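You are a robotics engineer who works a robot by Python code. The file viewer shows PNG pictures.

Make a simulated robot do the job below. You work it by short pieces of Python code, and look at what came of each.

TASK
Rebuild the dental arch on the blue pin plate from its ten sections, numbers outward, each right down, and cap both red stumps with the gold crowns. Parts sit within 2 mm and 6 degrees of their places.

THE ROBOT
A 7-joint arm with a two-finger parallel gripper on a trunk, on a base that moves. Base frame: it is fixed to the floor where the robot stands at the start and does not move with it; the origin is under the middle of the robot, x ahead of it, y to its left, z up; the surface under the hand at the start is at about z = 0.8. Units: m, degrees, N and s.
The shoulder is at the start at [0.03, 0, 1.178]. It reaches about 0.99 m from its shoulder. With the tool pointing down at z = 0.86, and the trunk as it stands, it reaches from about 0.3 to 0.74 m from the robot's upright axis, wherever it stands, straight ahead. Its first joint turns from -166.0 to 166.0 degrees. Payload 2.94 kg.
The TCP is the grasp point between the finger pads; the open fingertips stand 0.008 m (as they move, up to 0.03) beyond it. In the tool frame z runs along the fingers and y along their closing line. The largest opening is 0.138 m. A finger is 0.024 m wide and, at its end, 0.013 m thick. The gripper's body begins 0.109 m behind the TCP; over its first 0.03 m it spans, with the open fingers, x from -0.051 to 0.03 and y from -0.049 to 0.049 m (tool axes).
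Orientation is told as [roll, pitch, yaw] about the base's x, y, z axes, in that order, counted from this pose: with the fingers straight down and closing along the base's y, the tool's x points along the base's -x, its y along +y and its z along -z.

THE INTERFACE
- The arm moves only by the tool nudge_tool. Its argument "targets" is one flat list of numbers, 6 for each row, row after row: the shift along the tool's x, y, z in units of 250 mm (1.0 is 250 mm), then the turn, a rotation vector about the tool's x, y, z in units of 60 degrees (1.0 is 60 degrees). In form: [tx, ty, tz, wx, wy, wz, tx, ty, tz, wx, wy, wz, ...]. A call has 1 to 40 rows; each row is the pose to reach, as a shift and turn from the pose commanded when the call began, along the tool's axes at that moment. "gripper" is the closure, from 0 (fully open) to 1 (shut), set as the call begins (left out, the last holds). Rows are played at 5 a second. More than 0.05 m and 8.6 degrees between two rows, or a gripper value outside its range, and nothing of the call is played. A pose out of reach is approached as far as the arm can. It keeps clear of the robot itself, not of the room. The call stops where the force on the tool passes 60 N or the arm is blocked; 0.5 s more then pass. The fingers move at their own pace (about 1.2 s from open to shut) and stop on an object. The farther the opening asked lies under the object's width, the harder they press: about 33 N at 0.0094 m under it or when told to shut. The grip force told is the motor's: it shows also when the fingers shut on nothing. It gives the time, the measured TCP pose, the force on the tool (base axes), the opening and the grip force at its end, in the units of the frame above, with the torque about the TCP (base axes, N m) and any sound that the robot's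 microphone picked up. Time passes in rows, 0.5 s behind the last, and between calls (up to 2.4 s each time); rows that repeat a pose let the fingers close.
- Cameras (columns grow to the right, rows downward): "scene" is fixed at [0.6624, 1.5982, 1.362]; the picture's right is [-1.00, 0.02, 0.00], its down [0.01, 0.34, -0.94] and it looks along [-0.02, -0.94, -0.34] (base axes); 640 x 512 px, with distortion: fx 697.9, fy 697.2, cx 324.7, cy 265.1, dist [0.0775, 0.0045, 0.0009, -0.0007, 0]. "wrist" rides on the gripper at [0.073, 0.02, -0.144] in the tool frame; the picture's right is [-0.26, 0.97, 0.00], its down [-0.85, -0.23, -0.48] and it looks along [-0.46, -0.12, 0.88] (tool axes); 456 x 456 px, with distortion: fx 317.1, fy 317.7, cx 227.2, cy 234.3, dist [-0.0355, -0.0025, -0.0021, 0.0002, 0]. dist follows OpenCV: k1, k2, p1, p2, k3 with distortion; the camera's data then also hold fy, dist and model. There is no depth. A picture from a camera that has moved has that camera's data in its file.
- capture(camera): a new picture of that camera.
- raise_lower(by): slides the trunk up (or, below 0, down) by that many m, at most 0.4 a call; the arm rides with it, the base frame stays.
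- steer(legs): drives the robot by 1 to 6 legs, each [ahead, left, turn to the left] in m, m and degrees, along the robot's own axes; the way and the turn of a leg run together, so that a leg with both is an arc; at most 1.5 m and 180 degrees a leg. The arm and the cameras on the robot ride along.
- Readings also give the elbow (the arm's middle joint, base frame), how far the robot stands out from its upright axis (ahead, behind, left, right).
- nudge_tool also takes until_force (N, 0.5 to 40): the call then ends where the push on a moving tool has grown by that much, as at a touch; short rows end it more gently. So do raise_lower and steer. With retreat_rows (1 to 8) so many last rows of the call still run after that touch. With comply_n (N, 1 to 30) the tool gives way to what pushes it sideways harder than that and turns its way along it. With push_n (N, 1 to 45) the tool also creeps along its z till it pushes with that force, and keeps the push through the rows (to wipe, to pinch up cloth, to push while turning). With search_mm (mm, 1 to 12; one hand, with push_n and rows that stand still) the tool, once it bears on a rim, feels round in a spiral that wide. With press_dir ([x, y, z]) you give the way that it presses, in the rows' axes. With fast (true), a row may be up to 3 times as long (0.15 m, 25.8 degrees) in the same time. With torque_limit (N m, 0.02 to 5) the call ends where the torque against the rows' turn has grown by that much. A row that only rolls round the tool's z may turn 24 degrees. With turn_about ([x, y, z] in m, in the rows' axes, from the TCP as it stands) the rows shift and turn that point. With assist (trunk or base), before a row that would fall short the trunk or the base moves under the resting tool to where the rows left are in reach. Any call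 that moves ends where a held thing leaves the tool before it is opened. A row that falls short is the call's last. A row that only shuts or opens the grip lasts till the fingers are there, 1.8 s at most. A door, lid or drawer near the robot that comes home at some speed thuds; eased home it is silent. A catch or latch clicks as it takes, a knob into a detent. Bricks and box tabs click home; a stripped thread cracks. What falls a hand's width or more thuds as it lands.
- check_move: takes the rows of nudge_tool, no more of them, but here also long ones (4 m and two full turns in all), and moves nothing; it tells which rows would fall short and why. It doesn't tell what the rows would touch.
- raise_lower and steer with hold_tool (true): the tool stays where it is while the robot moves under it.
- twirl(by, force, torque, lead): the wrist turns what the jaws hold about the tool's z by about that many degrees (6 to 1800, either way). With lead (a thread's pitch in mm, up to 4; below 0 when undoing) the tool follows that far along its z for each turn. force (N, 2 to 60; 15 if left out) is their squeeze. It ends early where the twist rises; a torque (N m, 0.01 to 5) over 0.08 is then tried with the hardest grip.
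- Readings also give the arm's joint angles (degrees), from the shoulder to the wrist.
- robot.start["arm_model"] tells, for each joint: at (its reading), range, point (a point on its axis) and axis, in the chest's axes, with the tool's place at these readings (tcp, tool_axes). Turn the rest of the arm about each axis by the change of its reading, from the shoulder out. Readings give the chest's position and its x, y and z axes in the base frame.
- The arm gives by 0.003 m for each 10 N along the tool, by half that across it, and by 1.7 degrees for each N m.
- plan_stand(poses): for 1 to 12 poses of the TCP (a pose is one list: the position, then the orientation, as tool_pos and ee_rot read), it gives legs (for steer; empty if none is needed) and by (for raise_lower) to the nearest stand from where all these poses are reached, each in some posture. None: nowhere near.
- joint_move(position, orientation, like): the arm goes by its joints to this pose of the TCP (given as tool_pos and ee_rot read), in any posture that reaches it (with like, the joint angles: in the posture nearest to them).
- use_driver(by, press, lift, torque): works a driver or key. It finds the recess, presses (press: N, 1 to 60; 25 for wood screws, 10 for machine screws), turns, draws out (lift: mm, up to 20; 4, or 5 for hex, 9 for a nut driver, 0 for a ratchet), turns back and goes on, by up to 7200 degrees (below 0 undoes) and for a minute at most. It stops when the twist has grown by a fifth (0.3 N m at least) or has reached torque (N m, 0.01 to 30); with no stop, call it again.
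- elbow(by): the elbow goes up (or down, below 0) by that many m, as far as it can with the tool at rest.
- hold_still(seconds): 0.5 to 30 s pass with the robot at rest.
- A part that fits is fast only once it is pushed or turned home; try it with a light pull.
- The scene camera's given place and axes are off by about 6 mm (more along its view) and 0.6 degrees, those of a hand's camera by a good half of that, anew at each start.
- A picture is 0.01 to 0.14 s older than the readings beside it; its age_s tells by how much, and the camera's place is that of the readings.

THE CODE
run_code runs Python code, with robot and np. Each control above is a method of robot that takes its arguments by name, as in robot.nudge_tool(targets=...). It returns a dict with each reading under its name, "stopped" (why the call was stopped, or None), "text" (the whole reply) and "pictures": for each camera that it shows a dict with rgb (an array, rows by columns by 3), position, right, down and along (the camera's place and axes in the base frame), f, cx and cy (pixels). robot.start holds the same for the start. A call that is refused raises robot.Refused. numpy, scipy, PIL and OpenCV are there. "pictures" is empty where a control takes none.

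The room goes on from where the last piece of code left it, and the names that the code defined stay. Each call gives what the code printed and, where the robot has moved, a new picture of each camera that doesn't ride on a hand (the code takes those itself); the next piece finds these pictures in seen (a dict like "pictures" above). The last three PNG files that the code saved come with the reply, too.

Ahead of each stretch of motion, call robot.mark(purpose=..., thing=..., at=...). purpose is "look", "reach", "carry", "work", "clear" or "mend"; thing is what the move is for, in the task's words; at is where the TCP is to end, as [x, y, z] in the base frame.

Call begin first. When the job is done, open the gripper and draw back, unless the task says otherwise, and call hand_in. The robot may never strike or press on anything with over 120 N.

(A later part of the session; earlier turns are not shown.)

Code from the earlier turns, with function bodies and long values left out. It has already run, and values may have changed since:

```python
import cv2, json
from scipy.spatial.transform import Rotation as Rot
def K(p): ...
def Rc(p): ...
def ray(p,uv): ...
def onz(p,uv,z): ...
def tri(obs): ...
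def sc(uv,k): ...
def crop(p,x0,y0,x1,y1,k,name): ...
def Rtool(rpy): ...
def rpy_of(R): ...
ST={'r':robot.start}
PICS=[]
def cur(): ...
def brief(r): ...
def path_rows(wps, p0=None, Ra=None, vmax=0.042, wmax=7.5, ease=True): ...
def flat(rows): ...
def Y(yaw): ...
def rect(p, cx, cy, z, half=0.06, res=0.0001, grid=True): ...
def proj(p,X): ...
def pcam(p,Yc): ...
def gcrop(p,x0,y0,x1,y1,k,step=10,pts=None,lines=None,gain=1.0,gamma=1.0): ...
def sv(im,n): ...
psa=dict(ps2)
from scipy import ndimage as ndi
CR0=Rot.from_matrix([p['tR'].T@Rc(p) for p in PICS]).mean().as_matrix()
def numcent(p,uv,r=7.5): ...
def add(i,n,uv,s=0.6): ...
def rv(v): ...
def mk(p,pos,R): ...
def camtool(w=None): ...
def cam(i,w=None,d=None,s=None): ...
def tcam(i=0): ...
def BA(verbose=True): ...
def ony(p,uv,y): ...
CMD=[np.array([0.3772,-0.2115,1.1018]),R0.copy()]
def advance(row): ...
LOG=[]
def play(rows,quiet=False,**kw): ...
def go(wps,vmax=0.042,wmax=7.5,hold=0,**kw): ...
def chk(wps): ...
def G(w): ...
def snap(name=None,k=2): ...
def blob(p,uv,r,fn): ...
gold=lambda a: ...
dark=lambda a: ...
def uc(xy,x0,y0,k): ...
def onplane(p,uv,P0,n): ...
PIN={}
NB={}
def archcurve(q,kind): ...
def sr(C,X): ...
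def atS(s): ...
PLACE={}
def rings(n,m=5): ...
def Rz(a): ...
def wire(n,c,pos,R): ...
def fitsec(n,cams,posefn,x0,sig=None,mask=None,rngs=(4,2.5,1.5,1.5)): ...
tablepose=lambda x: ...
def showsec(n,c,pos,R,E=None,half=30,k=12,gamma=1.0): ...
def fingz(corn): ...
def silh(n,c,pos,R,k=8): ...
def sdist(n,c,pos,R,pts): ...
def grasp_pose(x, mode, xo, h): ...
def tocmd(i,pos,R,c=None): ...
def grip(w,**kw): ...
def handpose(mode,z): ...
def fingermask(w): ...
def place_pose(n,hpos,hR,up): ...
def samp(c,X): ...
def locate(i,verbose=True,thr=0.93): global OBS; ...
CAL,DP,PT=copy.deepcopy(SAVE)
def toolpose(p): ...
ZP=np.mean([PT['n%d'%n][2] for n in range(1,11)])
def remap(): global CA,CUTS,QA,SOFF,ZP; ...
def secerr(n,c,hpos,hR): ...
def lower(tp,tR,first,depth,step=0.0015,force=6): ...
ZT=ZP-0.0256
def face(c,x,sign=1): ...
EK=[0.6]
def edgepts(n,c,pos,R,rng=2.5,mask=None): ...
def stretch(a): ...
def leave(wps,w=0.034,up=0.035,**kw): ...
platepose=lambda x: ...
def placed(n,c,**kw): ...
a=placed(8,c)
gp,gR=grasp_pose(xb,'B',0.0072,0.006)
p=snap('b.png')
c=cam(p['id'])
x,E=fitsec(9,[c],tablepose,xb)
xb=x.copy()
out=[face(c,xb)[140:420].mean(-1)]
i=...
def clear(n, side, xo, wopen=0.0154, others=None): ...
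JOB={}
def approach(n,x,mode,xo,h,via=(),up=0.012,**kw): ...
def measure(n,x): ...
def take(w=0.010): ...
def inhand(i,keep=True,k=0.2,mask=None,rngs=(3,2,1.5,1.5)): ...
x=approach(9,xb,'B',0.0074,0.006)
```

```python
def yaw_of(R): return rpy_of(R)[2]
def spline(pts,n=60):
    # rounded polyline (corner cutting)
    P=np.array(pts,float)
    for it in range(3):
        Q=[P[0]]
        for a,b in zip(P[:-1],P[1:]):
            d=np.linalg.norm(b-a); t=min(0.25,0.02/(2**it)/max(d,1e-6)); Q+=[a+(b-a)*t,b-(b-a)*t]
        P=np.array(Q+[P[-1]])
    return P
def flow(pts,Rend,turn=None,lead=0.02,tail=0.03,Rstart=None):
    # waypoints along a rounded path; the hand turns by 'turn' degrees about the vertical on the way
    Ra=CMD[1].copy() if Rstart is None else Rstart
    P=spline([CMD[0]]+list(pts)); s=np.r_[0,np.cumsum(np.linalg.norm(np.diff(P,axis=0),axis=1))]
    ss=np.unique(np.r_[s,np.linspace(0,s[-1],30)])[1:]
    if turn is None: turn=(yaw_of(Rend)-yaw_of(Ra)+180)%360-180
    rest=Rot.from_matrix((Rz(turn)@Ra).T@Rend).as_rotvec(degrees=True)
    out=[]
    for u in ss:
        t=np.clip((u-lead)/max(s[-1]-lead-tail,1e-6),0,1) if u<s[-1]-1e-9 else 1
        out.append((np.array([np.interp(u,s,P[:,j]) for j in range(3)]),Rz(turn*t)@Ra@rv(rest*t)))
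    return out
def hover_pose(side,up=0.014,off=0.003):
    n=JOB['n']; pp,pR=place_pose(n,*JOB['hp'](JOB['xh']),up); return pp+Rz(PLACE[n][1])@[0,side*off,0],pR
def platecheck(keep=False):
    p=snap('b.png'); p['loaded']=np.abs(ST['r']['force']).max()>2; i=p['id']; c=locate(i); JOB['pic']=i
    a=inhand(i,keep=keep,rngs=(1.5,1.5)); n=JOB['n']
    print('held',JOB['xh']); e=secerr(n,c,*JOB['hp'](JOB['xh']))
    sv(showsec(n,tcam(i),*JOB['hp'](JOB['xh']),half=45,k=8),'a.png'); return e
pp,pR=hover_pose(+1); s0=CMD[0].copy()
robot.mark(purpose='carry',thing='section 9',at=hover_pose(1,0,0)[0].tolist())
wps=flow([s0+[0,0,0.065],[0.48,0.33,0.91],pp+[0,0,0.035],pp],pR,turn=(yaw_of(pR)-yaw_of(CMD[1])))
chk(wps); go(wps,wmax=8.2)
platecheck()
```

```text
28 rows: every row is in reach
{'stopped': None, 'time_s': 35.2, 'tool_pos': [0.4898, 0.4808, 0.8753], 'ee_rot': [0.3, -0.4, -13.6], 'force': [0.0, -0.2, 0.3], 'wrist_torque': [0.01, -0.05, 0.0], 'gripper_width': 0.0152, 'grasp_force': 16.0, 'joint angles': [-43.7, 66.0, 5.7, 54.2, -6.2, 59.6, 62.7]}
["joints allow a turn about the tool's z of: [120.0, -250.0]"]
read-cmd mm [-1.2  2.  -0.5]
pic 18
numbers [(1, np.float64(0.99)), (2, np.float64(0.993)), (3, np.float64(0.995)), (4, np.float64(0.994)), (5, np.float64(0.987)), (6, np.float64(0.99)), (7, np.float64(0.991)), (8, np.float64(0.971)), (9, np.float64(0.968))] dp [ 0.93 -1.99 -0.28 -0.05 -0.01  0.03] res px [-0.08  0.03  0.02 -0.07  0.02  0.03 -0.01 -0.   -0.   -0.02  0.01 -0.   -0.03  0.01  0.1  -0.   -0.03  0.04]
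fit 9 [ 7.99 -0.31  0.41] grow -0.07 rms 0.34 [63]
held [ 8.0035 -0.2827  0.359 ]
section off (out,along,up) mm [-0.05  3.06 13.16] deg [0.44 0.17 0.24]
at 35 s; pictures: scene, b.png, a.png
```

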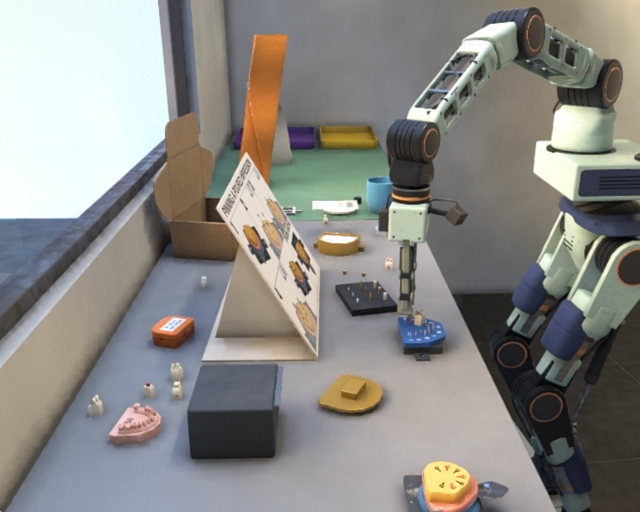

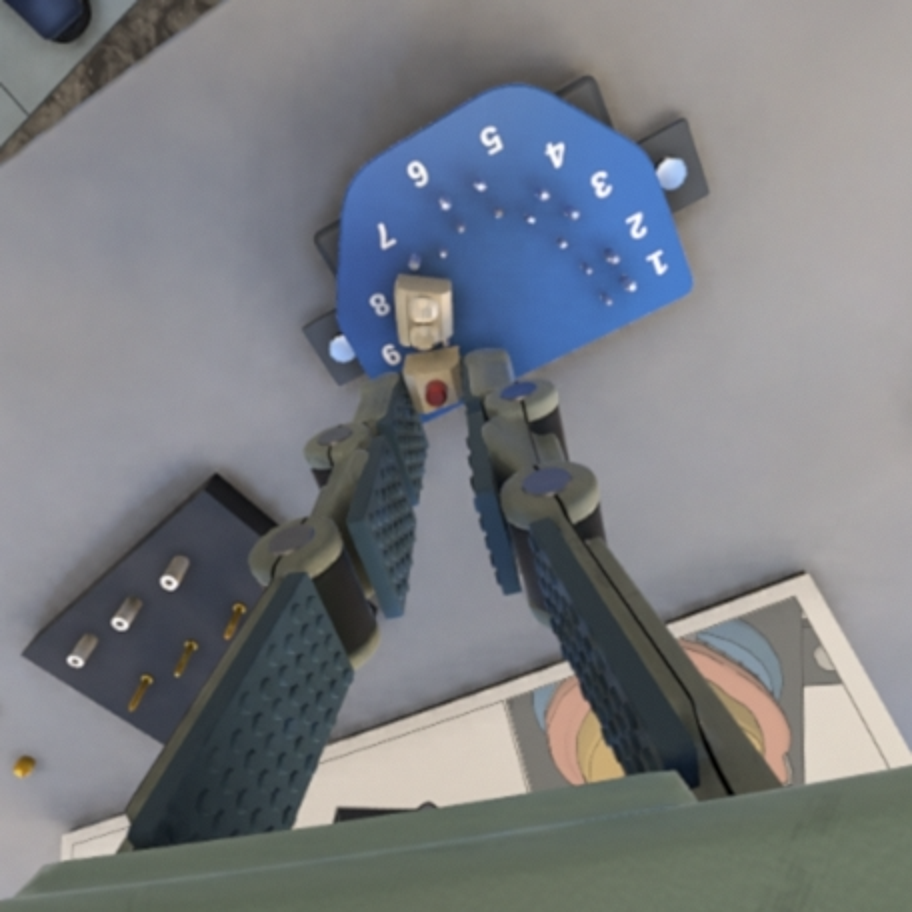

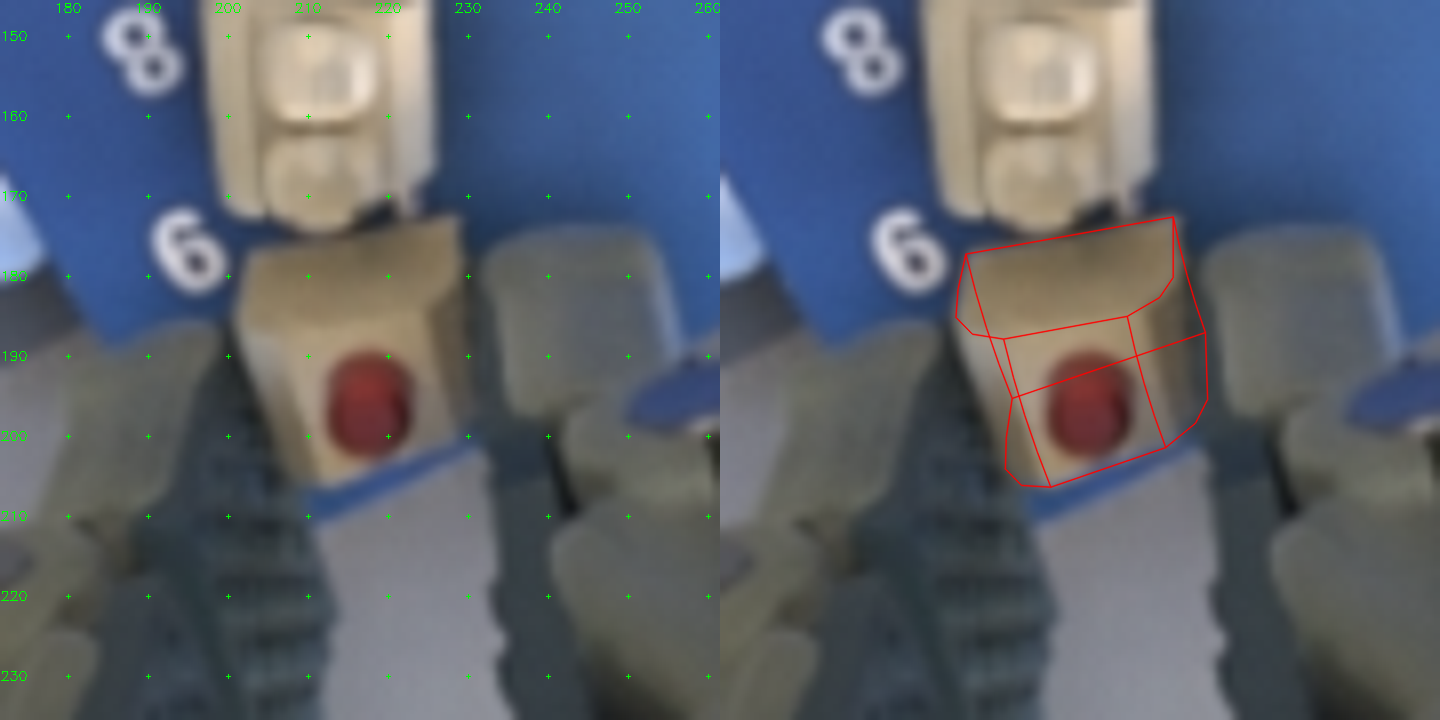

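```python
def toolpose(p):
    t=p['tp']; R=Rc(p)@CR0.T
    if 'cmd' in p and not p.get('loaded'):
        w=0.45 if p['id']<14 else p.get('wc',0.8)
        if np.linalg.norm(t-p['cmd'][0])<0.004:
            t=(1-w)*t+w*(p['cmd'][0]-[0,0,0.0004]); R=Rot.from_matrix([R,p['cmd'][1]]).mean([1.05-w,w-0.05]).as_matrix()
    return t,R
def seat(bias=(0.25,0),depth=0.0025,first=0.0118,force=6):
    n=JOB['n']; i=JOB['pic']; pp,pR=place_pose(n,*JOB['hp'](JOB['xh']),0); pp=pp+Rz(PLACE[n][1])@[bias[0]/1000,bias[1]/1000,0]
    tp,tR=tocmd(i,pp,pR); JOB['seat']=(tp,tR); print(tp,rpy_of(tR))
    r=lower(tp,tR,first,depth,force=force); return platecheck()
c=locate(18); secerr(9,c,*JOB['hp'](JOB['xh'])); placed(8,c,mask=lambda q:q[1]<165)
seat()
```

```text
numbers [(1, np.float64(0.99)), (2, np.float64(0.993)), (3, np.float64(0.995)), (4, np.float64(0.993)), (5, np.float64(0.987)), (6, np.float64(0.99)), (7, np.float64(0.991)), (8, np.float64(0.97)), (9, np.float64(0.968))] dp [ 0.28 -0.33 -0.41 -0.02 -0.02  0.16] res px [-0.02  0.05  0.03 -0.07 -0.02  0.01 -0.07 -0.01 -0.05 -0.01  0.01 -0.   -0.    0.    0.13 -0.01 -0.    0.06]
section off (out,along,up) mm [-0.07  3.11 13.15] deg [0.13 0.04 0.22]
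fit 8 [467.6  485.08 243.9 ] grow 0.27 rms 0.17 [80]
placed off [ 0.47 -0.58  0.  ] -0.7
[0.4879 0.4792 0.8626] [ -0.0379   0.1299 -14.0486]
{'stopped': None, 'time_s': 37.9, 'tool_pos': [0.4877, 0.4802, 0.8615], 'ee_rot': [0.1, 0.2, -14.1], 'force': [-1.2, -1.2, 3.5], 'wrist_torque': [-0.04, 0.01, 0.01], 'gripper_width': 0.0152, 'grasp_force': 16.8, 'joint angles': [-43.7, 67.4, 5.7, 53.8, -5.9, 59.0, 63.1]}
["joints allow a turn about the tool's z of: [120.0, -250.0]"]
read-cmd mm [-0.2  1.   1.4]
above seat mm -1.1
pic 19
numbers [(1, np.float64(0.992)), (2, np.float64(0.986)), (3, np.float64(0.987)), (4, np.float64(0.988)), (5, np.float64(0.985)), (6, np.float64(0.987)), (7, np.float64(0.987)), (8, np.float64(0.951))] dp [ 0.17 -1.26  0.05 -0.01  0.    0.02] res px [-0.05  0.03  0.01 -0.    0.03  0.05 -0.01 -0.08 -0.01 -0.02 -0.    0.   -0.08  0.02  0.1   0.  ]
fit 9 [ 7.82 -0.45  1.57] grow -0.19 rms 0.49 [47]
held [ 8.0035 -0.2827  0.359 ]
section off (out,along,up) mm [ 0.49 -0.07 -0.25] deg [-0.04  0.08 -0.24]
at 38 s; pictures: scene, b.png, a.png
```

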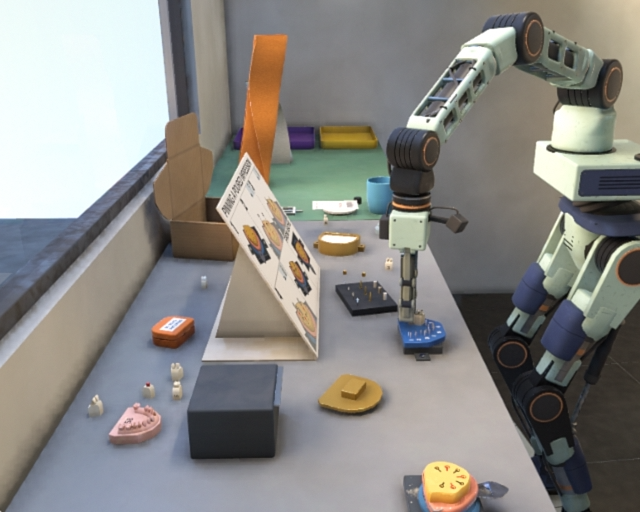

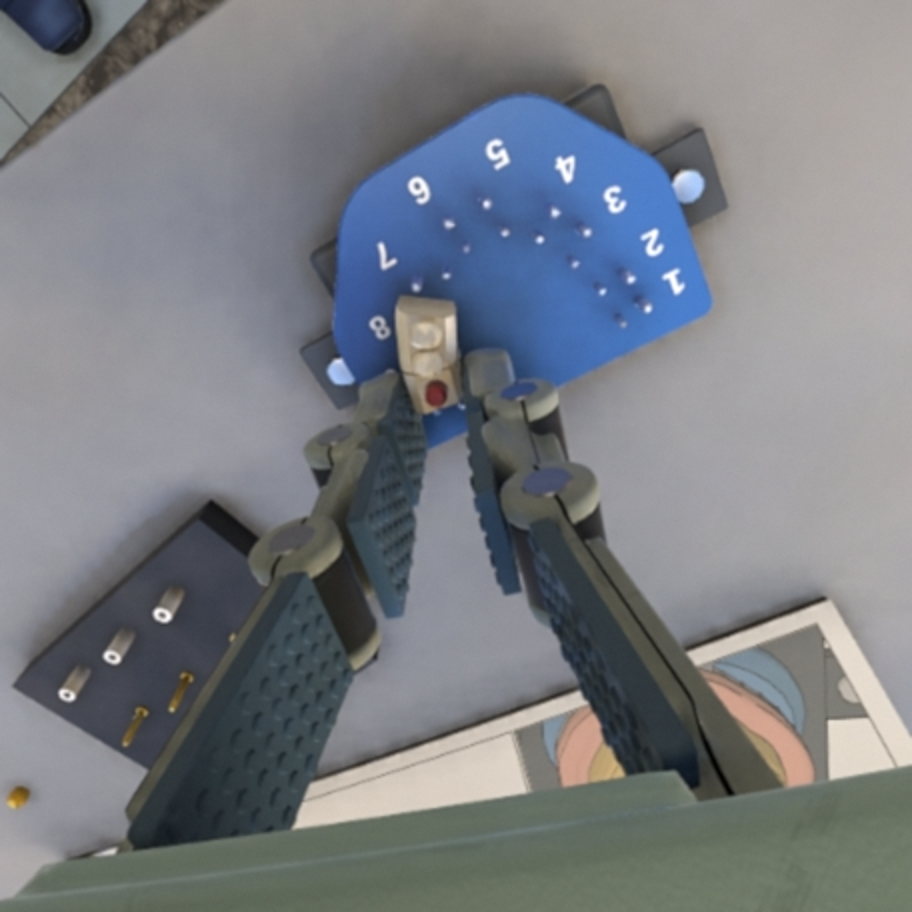

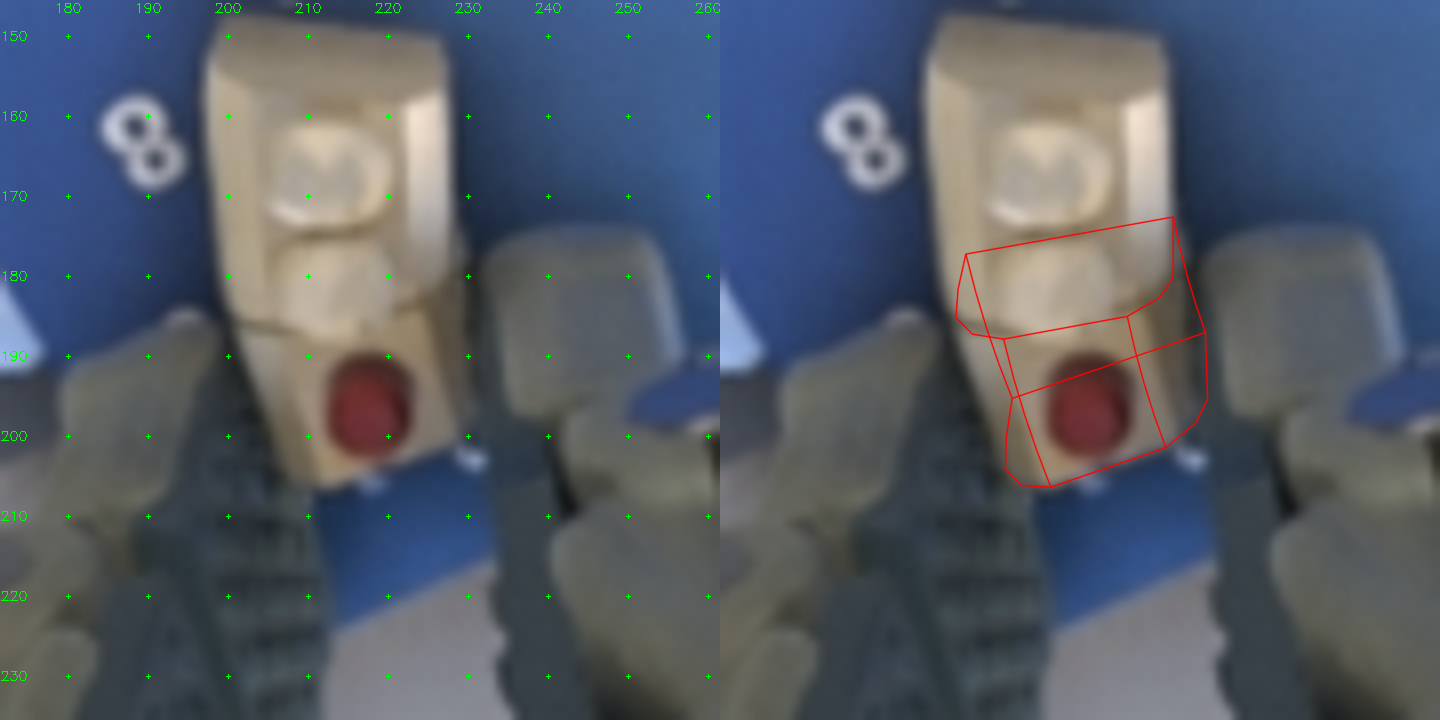

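```python
S=cam('s'); S['rgb']=psa['rgb']
ims=[]; XS={}
EK[0]=0.8
for nm,uv,ns in [('f',(530,1133),(5,7)),('g',(531,1192),(10,)),('h',(446,1187),(2,)),('i',(288,1241),(5,7))]:
    P=onz(S,sc(uv,3),ZT)[0]*1000; print(nm,P); XS[nm]=P
    u=sc(uv,3).astype(int); ims.append(gcrop(S,u[0]-12,u[1]-21,u[0]+13,u[1]+8,15,step=5))
sv(np.hstack(ims),'a.png')
sv(np.hstack([gcrop(S,192,268,216,294,15),gcrop(S,314,207,338,233,15),gcrop(PICS[0],260,253,284,279,15),gcrop(PICS[0],278,350,302,376,15)]),'b.png')
print('a',onz(cam(0),(272,266),0.812),'j',onz(cam(0),(290,363),0.812),'e',onz(S,(203.5,286),ZT))
for nm,uv,y in [('chest',(1601,515),-0.15),('chest2',(1712,598),0.15),('hip',(1676,610),-0.1),('thigh',(1600,785),-0.12),('thigh2',(1537,885),-0.12),('knee',(1465,1025),-0.1),('thighL',(1680,900),0.08),('thighL2',(1623,1020),0.08),('kneeL',(1540,1170),0.08)]: print(nm,ony(S,sc(uv,3),y))
def onx(p,uv,x):
    d=ray(p,uv); o=np.array(p['position']); return o+d*((x-o[0])/d[:,0])[:,None]
print('wall top if x=1.01',onx(S,sc([(0,1105),(440,600),(0,1020),(440,560),(0,890),(490,425)],3),1.012))
print('lid',onx(S,sc([(585,340),(500,370),(635,460)],3),0.98))
```

```text
f [871.218  615.6713 799.1755]
g [860.5821 674.7135 799.1755]
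h [903.8489 667.8172 799.1755]
i [968.6457 713.2147 799.1755]
a [[ 0.6106 -0.1956  0.812 ]] j [[ 0.8484 -0.2046  0.812 ]] e [[0.8799 0.235  0.7992]]
chest [[ 0.0822 -0.15    0.945 ]]
chest2 [[0.0965 0.15   0.9535]]
hip [[ 0.0276 -0.1     0.8745]]
thigh [[ 0.0683 -0.12    0.711 ]]
thigh2 [[ 0.1149 -0.12    0.6164]]
knee [[ 0.1745 -0.1     0.4881]]
thighL [[0.0648 0.08   0.6877]]
thighL2 [[0.0991 0.08   0.5826]]
kneeL [[0.1543 0.08   0.445 ]]
wall top if x=1.01 [[ 1.012   0.8734  0.9628]
 [ 1.012   0.0983  0.9499]
 [ 1.012   0.8617  0.9927]
 [ 1.012   0.0858  0.9766]
 [ 1.012   0.8436  1.0384]
 [ 1.012  -0.1364  1.034 ]]
lid [[ 0.98   -0.4609  1.0552]
 [ 0.98   -0.0343  1.0947]
 [ 0.98   -0.7567  0.8797]]
at 38 s; pictures: a.png, b.png
```

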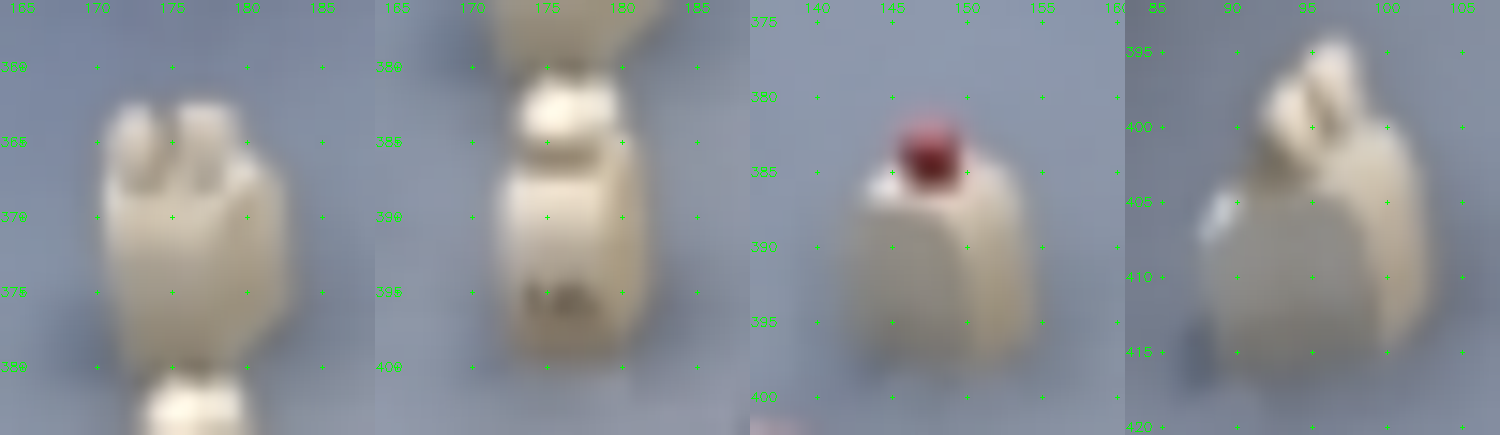

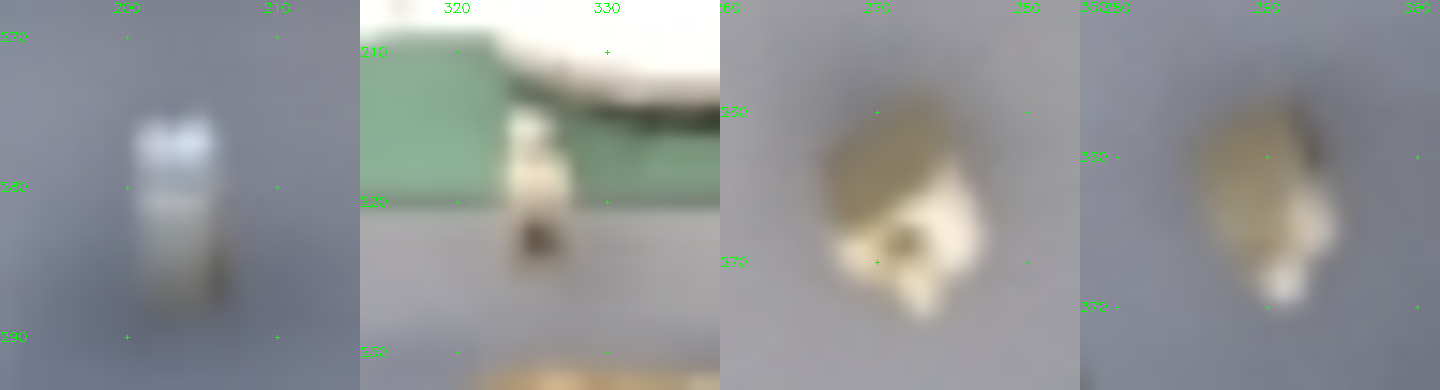

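```python
KF={'P':np.diag([.3,.3,.3,.06,.06,.06])**2}
def skew(v): return np.array([[0,-v[2],v[1]],[v[2],0,-v[0]],[-v[1],v[0],0]])
def kf_update(r,delta=np.zeros(3)):
    F=np.eye(6); F[:3,3:]=-skew(delta*1000)*np.pi/180
    P=F@KF['P']@F.T+np.diag([.2,.2,.2,.02,.02,.02])**2*min(1,np.linalg.norm(delta)/0.2)
    if np.linalg.norm(r['force'])<2:
        e=np.r_[(np.array(r['tool_pos'])+[0,0,0.0004]-CMD[0])*1000,Rot.from_matrix(Rtool(r['ee_rot'])@CMD[1].T).as_rotvec(degrees=True)]
        if np.abs(e[:3]).max()>4 or np.abs(e[3:]).max()>1: print('!! tracking error',e.round(1)); P=P+np.diag([3,3,3,.5,.5,.5])**2
        Kg=P@np.linalg.inv(P+np.diag([.7,.7,.5,.17,.17,.12])**2); d=Kg@e; P=(np.eye(6)-Kg)@P
        CMD[0]=CMD[0]+d[:3]/1000; CMD[1]=rv(d[3:])@CMD[1]
    KF['P']=P
def play(rows,quiet=False,**kw):
    assert len(rows)<=40,len(rows)
    p0=CMD[0].copy(); r=robot.nudge_tool(targets=flat(rows),**kw); ST['r']=r; LOG.append(r)
    if r['stopped'] or any(k in kw for k in('push_n','comply_n')):
        f=np.array(r['force']); CMD[0]=np.array(r['tool_pos'],float)-(f*[.00015,.00015,.00035] if np.linalg.norm(f)>2 else 0); KF['P'][:3,:3]+=np.eye(3)*1.0
        if 'comply_n' in kw or np.abs(np.array(rows[-1][3:])).max()*60>0.5: CMD[1]=Rtool(r['ee_rot']); KF['P'][3:,3:]+=np.eye(3)*0.03
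    else: advance(rows[-1]); kf_update(r,CMD[0]-p0)
    if not quiet or r['stopped']: brief(r); print('read-cmd mm',((np.array(r['tool_pos'])-CMD[0])*1000).round(1))
    return r
def chest(r):
    u,_,vt=np.linalg.svd(np.array(r['chest axes']).T); return np.array(r['chest position']),u@vt
def drive(x,y,hold=False):
    r0=ST['r']; bx,by,h=r0['robot x, y, heading']; d=Rz(-h)@[x-bx,y-by,0]
    r=robot.steer(legs=[[float(d[0]),float(d[1]),0.0]],**({'hold_tool':True} if hold else {})); ST['r']=r; LOG.append(r)
    if hold: KF['P']=KF['P']+np.diag([3,3,3,.4,.4,.4])**2
    else:
        (a,A),(b,B)=chest(r0),chest(r); CMD[0]=b+B@A.T@(CMD[0]-a); CMD[1]=B@A.T@CMD[1]; KF['P']=KF['P']+np.diag([1,1,.2,.02,.02,.1])**2
    print('before update',((np.array(r['tool_pos'])-CMD[0])*1000).round(1)); kf_update(r); brief(r); print({k:r[k] for k in('robot x, y, heading','chest position','chest axes','elbow')}); return r
robot.mark(purpose='clear',thing='section 9',at=[0.49,0.50,0.94])
leave([(np.array([0.49,0.50,0.94]),Y(-10))],w=0.034)
p=snap(); c=locate(p['id']); EK[0]=0.6; sv(placed(9,c,mask=lambda q:q[1]>proj(c,PLACE[9][0]+[-0.003,0,0.015])[0,1]),'a.png')
robot.mark(purpose='reach',thing='section 10',at=[0.861,0.675,0.837])
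drive(0.0,0.49,hold=True)
```

```text
{'stopped': None, 'time_s': 40.0, 'tool_pos': [0.4897, 0.5007, 0.9403], 'ee_rot': [-0.2, -0.1, -10.0], 'force': [-0.3, -0.3, 1.0], 'wrist_torque': [0.0, 0.0, -0.01], 'gripper_width': 0.034, 'grasp_force': 0.1, 'joint angles': [-45.1, 64.7, 6.3, 45.7, -6.3, 69.9, 60.0]}
["joints allow a turn about the tool's z of: [120.0, -250.0]"]
read-cmd mm [-0.2  0.5  0.1]
pic 20
numbers [(1, np.float64(0.993)), (2, np.float64(0.994)), (3, np.float64(0.992)), (4, np.float64(0.994)), (5, np.float64(0.993)), (6, np.float64(0.995)), (7, np.float64(0.994)), (8, np.float64(0.947))] dp [ 0.38 -0.45 -0.75 -0.03 -0.02  0.03] res px [-0.11 -0.04 -0.03  0.01  0.08  0.01 -0.05  0.02 -0.02  0.02  0.01 -0.01 -0.02 -0.03  0.13  0.02]
fit 9 [479.96 481.03 253.23] grow 0.20 rms 0.18 [27]
placed off [ 0.15 -0.22  0.  ] -3.3
before update [-1.9 -3.4 -0.5]
{'stopped': None, 'time_s': 50.0, 'tool_pos': [0.488, 0.4968, 0.9397], 'ee_rot': [-0.2, -0.1, -9.9], 'force': [0.5, -0.7, -0.1], 'wrist_torque': [0.0, -0.03, 0.0], 'gripper_width': 0.034, 'grasp_force': 0.1, 'joint angles': [3.8, 31.5, 6.5, 110.7, -5.9, 38.0, 16.5]}
{'robot x, y, heading': [-0.0026, 0.4815, 0.1], 'chest position': [-0.0014, 0.4835, 1.1779], 'chest axes': [[1.0, 0.0039, 0.0], [-0.0039, 1.0, -0.0003], [0.0, 0.0003, 1.0]], 'elbow': [0.2464, 0.4745, 1.4657]}
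at 50 s; pictures: scene, a.png
```

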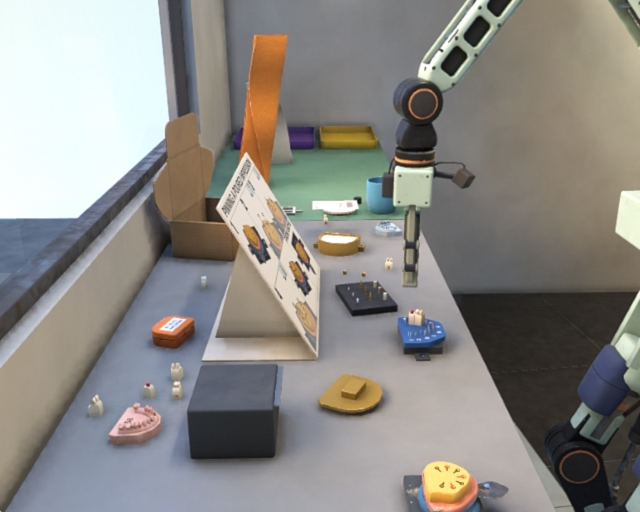

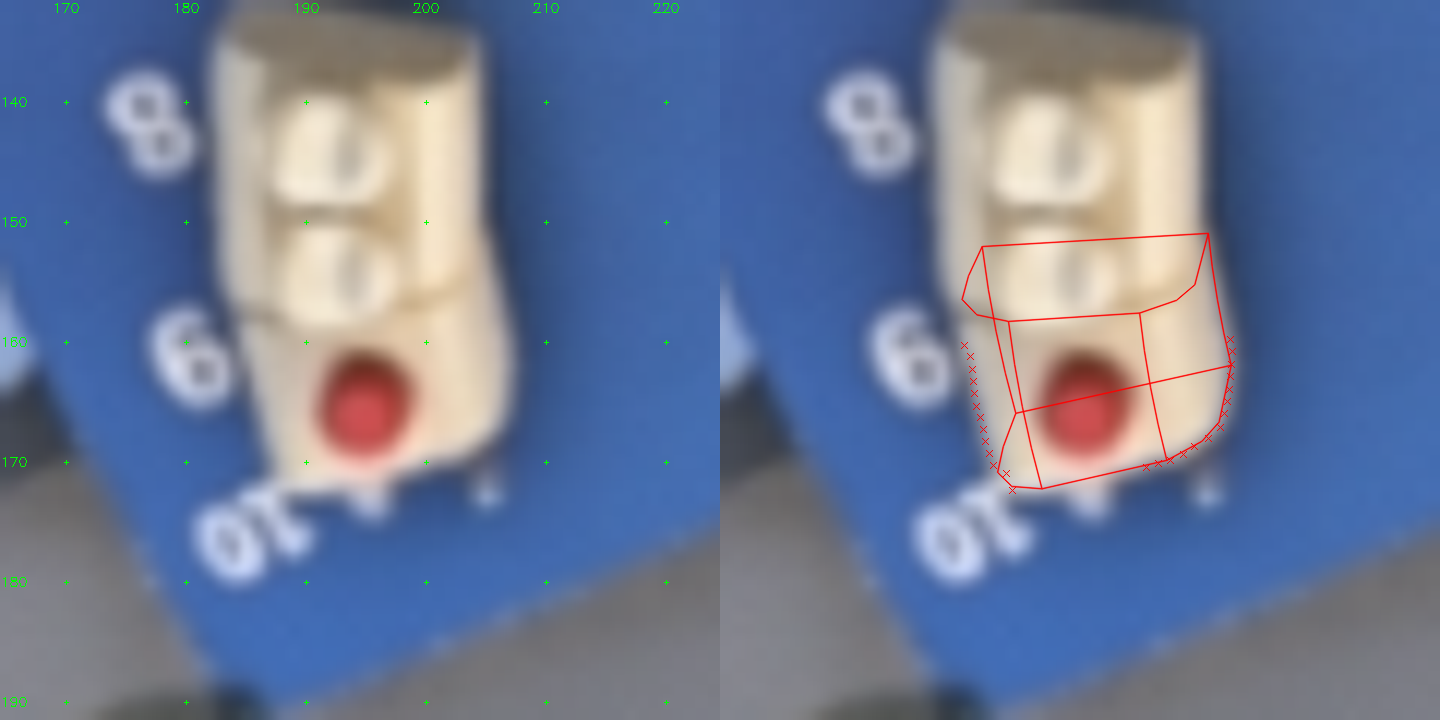

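```python
for P in ([0.97,0.71],[0.94,0.71],[0.9,0.67]): print(P,robot.plan_stand(poses=[P+[0.84,0,0,0]])['text'].replace('\n',' '))
drive(0.19,0.68)
p=snap('b.png')
```

```text
[0.97, 0.71] legs: None by: None
[0.94, 0.71] legs: [[0.3, 0.15, 0.0]] by: -0.3
[0.9, 0.67] legs: [[0.3, 0.15, 0.0]] by: -0.3
before update [-0.5 -1.3  0.2]
{'stopped': None, 'time_s': 52.5, 'tool_pos': [0.6787, 0.6943, 0.9396], 'ee_rot': [-0.2, -0.1, -9.9], 'force': [0.3, 0.2, -0.2], 'wrist_torque': [0.01, -0.02, 0.01], 'gripper_width': 0.034, 'grasp_force': 0.0, 'joint angles': [3.8, 31.5, 6.5, 110.7, -5.9, 38.0, 16.5]}
{'robot x, y, heading': [0.1855, 0.682, 0.1], 'chest position': [0.1897, 0.682, 1.1771], 'chest axes': [[1.0, 0.004, 0.0002], [-0.004, 1.0, 0.0002], [-0.0002, -0.0002, 1.0]], 'elbow': [0.4382, 0.672, 1.4677]}
pic 21
at 53 s; pictures: scene, b.png
```

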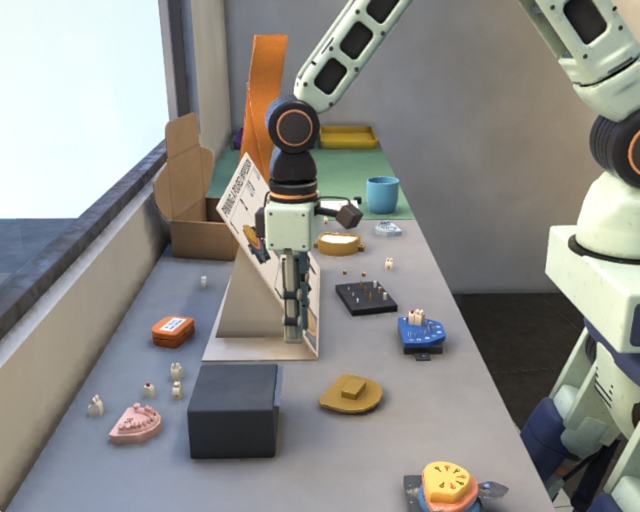

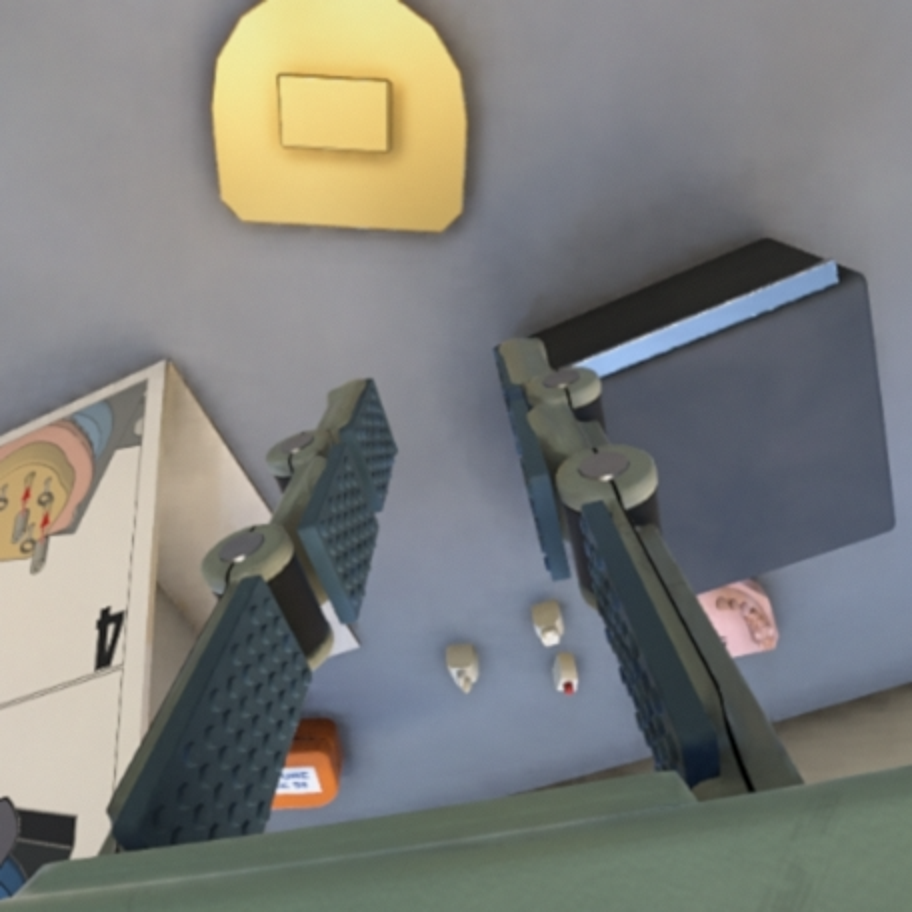

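```python
from scipy.spatial import cKDTree
c=cam(21); S=cam('s'); S['rgb']=psa['rgb']
print('wall foot',onz(c,sc([(560,785),(650,760),(780,721),(911,682)],2),ZT))
print('box',onz(c,sc([(862,277),(894,527),(700,593)],2),0.866),onz(c,sc([(768,239),(540,333)],2),ZT))
print('easel',onz(c,sc([(167,361),(358,647)],2),0.802))
EK[0]=0.7
xg,Eg=fitsec(10,[c,S],tablepose,[*XS['g'][:2],81]); xh2,Eh=fitsec(2,[c,S],tablepose,[*XS['h'][:2],-15])
xf,Ef=fitsec(7,[c,S],tablepose,[*XS['f'][:2],270]); xf5,_=fitsec(5,[c,S],tablepose,[*XS['f'][:2],270])
xi,Ei=fitsec(5,[S],tablepose,[*XS['i'][:2],180]); xi2,Ei2=fitsec(5,[S],tablepose,[*XS['i'][:2],0])
sv(np.vstack([np.hstack([showsec(n,c,*tablepose(x),E[0],half=18,k=10),showsec(n,S,*tablepose(x),E[1],half=18,k=10)]) for n,x,E in[(10,xg,Eg),(2,xh2,Eh),(7,xf,Ef)]]+[np.hstack([showsec(5,S,*tablepose(xi),Ei[0],half=18,k=10),showsec(5,S,*tablepose(xi2),Ei2[0],half=18,k=10)])]),'a.png')
def quad(a,b,c_,d,s=0.008):
    a,b,c_,d=map(np.array,(a,b,c_,d)); u=np.linspace(0,1,int(np.linalg.norm(b-a)/s)+2)[:,None,None]; v=np.linspace(0,1,int(np.linalg.norm(d-a)/s)+2)[None,:,None]
    return ((a*(1-u)+b*u)*(1-v)+(d*(1-u)+c_*u)*v).reshape(-1,3)
def boxpts(x0,x1,y0,y1,z1,z0=0.8):
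    C4=[(x0,y0),(x1,y0),(x1,y1),(x0,y1)]
    return np.vstack([quad(*[(*q,z1) for q in C4])]+[quad((*C4[k],z0),(*C4[k-1],z0),(*C4[k-1],z1),(*C4[k],z1)) for k in range(4)])
OB={'easel':quad((0.647,0.568,0.8),(0.636,0.143,0.8),(0.786,0.139,1.064),(0.80,0.564,1.064)),'darkbox':boxpts(0.70,0.822,0.705,0.83,0.868),
    'wall':quad((1.012,-0.5,0.8),(1.012,1.0,0.8),(1.012,1.0,0.965),(1.012,-0.5,0.965)),'pink':boxpts(0.87,0.94,0.725,0.79,0.825),'block':boxpts(0.49,0.606,0.25,0.396,0.83),'case':boxpts(0.865,0.94,0.43,0.52,0.83),'lid':boxpts(0.555,0.655,0.625,0.72,0.825)}
TREE={k:cKDTree(v) for k,v in OB.items()}
def handpts(w):
    H=[(0,s*(w/2+0.005),z,0.013) for s in(-1,1) for z in(0.022,0.01)]+[(0,s*(w/2+0.012),-0.005,0.017) for s in(-1,1)]+[(0,s*(w/2+0.014),-0.05,0.018) for s in(-1,1)]+[(0,s*0.032,-0.09,0.018) for s in(-1,1)]
    H+=[(x,y,z,0.002) for x in(-0.051,-0.01,0.03) for y in(-0.049,0,0.049) for z in(-0.109,-0.145,-0.18)]+[(0.078,0.021,-0.15,0.027),(0,0,-0.2,0.04),(0,0,-0.235,0.04),(0,0,-0.272,0.058)]
    return np.array(H)
def room(wps,w=0.034):
    H=handpts(w); out={}
    rows=path_rows(wps,CMD[0],CMD[1],vmax=0.01,wmax=3)
    for row in rows:
        p=CMD[0]+CMD[1]@np.array(row[:3])*0.25; R=CMD[1]@rv(np.array(row[3:])*60); X=H[:,:3]@R.T+p
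        for k,t in TREE.items():
            d=(t.query(X)[0]-H[:,3]); 
            if d.min()<out.get(k,(0.06,))[0]: out[k]=(round(float(d.min()),3),int(d.argmin()),p.round(2).tolist())
    print('clearance',out); return min([v[0] for v in out.values()]+[1])
gp,gR=grasp_pose(xg,'B',0.0077,0.006)
wps=flow([[0.80,0.70,0.94],gp+[0,0.005,0.075],gp+[0,0,0.03]],gR,turn=(yaw_of(gR)-yaw_of(CMD[1]))%360,lead=0,tail=0.03)
room(wps); chk(wps)
```

```text
wall foot [[1.0125 0.6237 0.7992]
 [1.013  0.6882 0.7992]
 [1.0119 0.7758 0.7992]
 [1.0126 0.8583 0.7992]]
box [[0.7124 0.8296 0.866 ]
 [0.8201 0.8281 0.866 ]
 [0.8197 0.7477 0.866 ]] [[0.7101 0.8276 0.7992]
 [0.7079 0.7259 0.7992]]
easel [[0.6479 0.5674 0.802 ]
 [0.8375 0.5616 0.802 ]]
fit 10 [859.52 671.02  81.7 ] grow 0.23 rms 0.53 [41, 33]
fit 2 [903.45 667.48 -15.78] grow -0.13 rms 0.63 [43, 36]
fit 7 [871.07 612.86 263.05] grow 0.26 rms 0.62 [44, 31]
fit 5 [870.09 614.   277.54] grow -0.27 rms 0.48 [43, 29]
fit 5 [969.09 709.48 189.31] grow 0.92 rms 0.47 [37]
fit 5 [968.94 711.4  -13.84] grow 0.00 rms 0.27 [39]
clearance {'darkbox': (0.017, 4, [0.85, 0.67, 0.87]), 'easel': (0.028, 37, [0.8, 0.7, 0.93]), 'pink': (0.026, 0, [0.85, 0.67, 0.87])}
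27 rows: every row is in reach
at 53 s; pictures: scene, a.png
```

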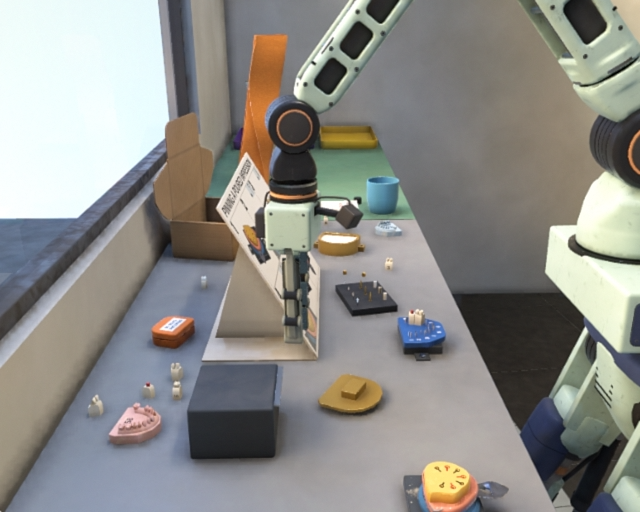

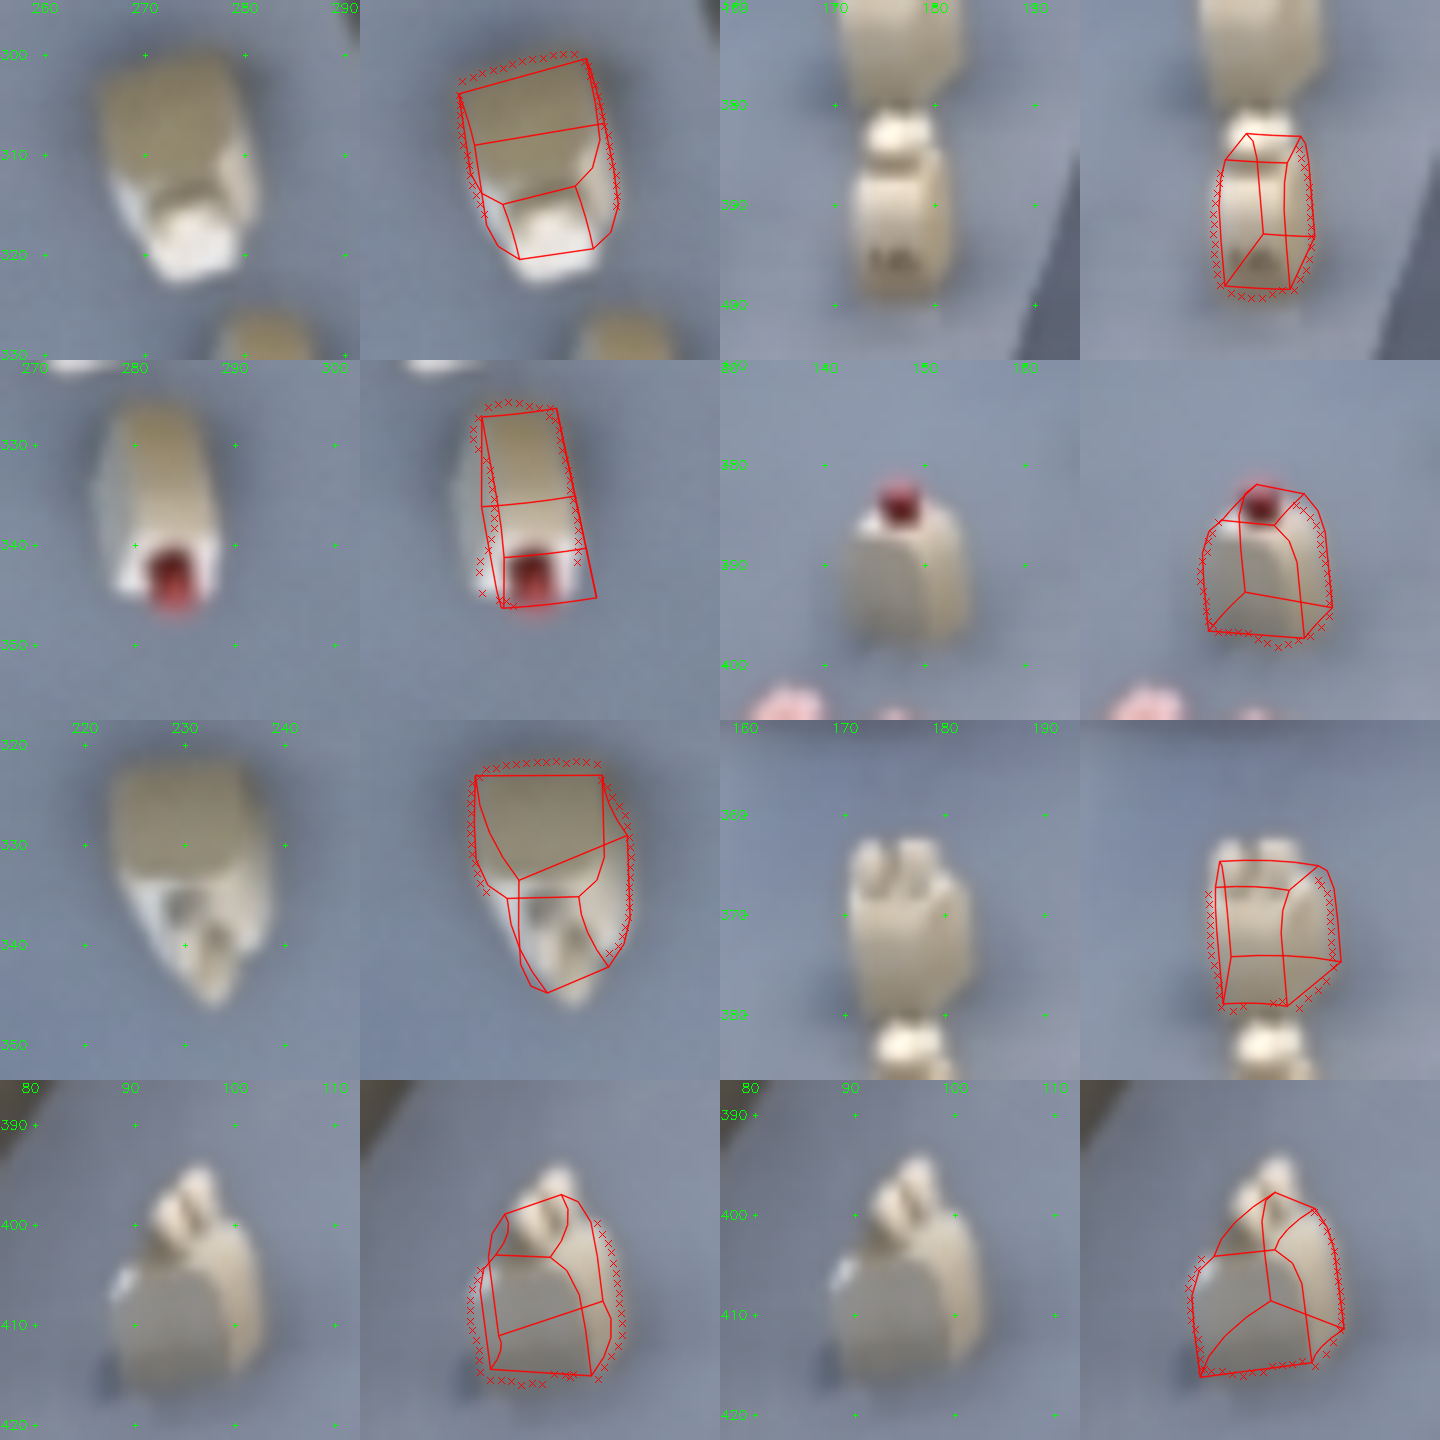

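```python
OB['darkbox']=boxpts(0.70,0.822,0.724,0.83,0.868); TREE['darkbox']=cKDTree(OB['darkbox'])
JOB.update(n=10,mode='B',xo=0.0077,h=0.006)
robot.mark(purpose='reach',thing='section 10',at=gp.tolist())
go(wps,wmax=8.2)
xg=measure(10,xg)
```

```text
{'stopped': None, 'time_s': 58.0, 'tool_pos': [0.8518, 0.6735, 0.8661], 'ee_rot': [-0.1, 0.0, 172.1], 'force': [0.2, 0.3, 0.6], 'wrist_torque': [0.0, -0.01, 0.01], 'gripper_width': 0.034, 'grasp_force': 0.0, 'joint angles': [22.2, 68.5, 42.1, 66.0, -45.5, 61.2, -149.6]}
["joints allow a turn about the tool's z of: [360.0, -30.0]"]
read-cmd mm [-0.1  0.4 -0.2]
pic 22
fit 10 [860.84 672.11  84.59] grow 0.14 rms 0.36 [52]
in tool [ 9.02 -0.2  66.79] yaw 2.67
at 58 s; pictures: scene, b.png, a.png
```

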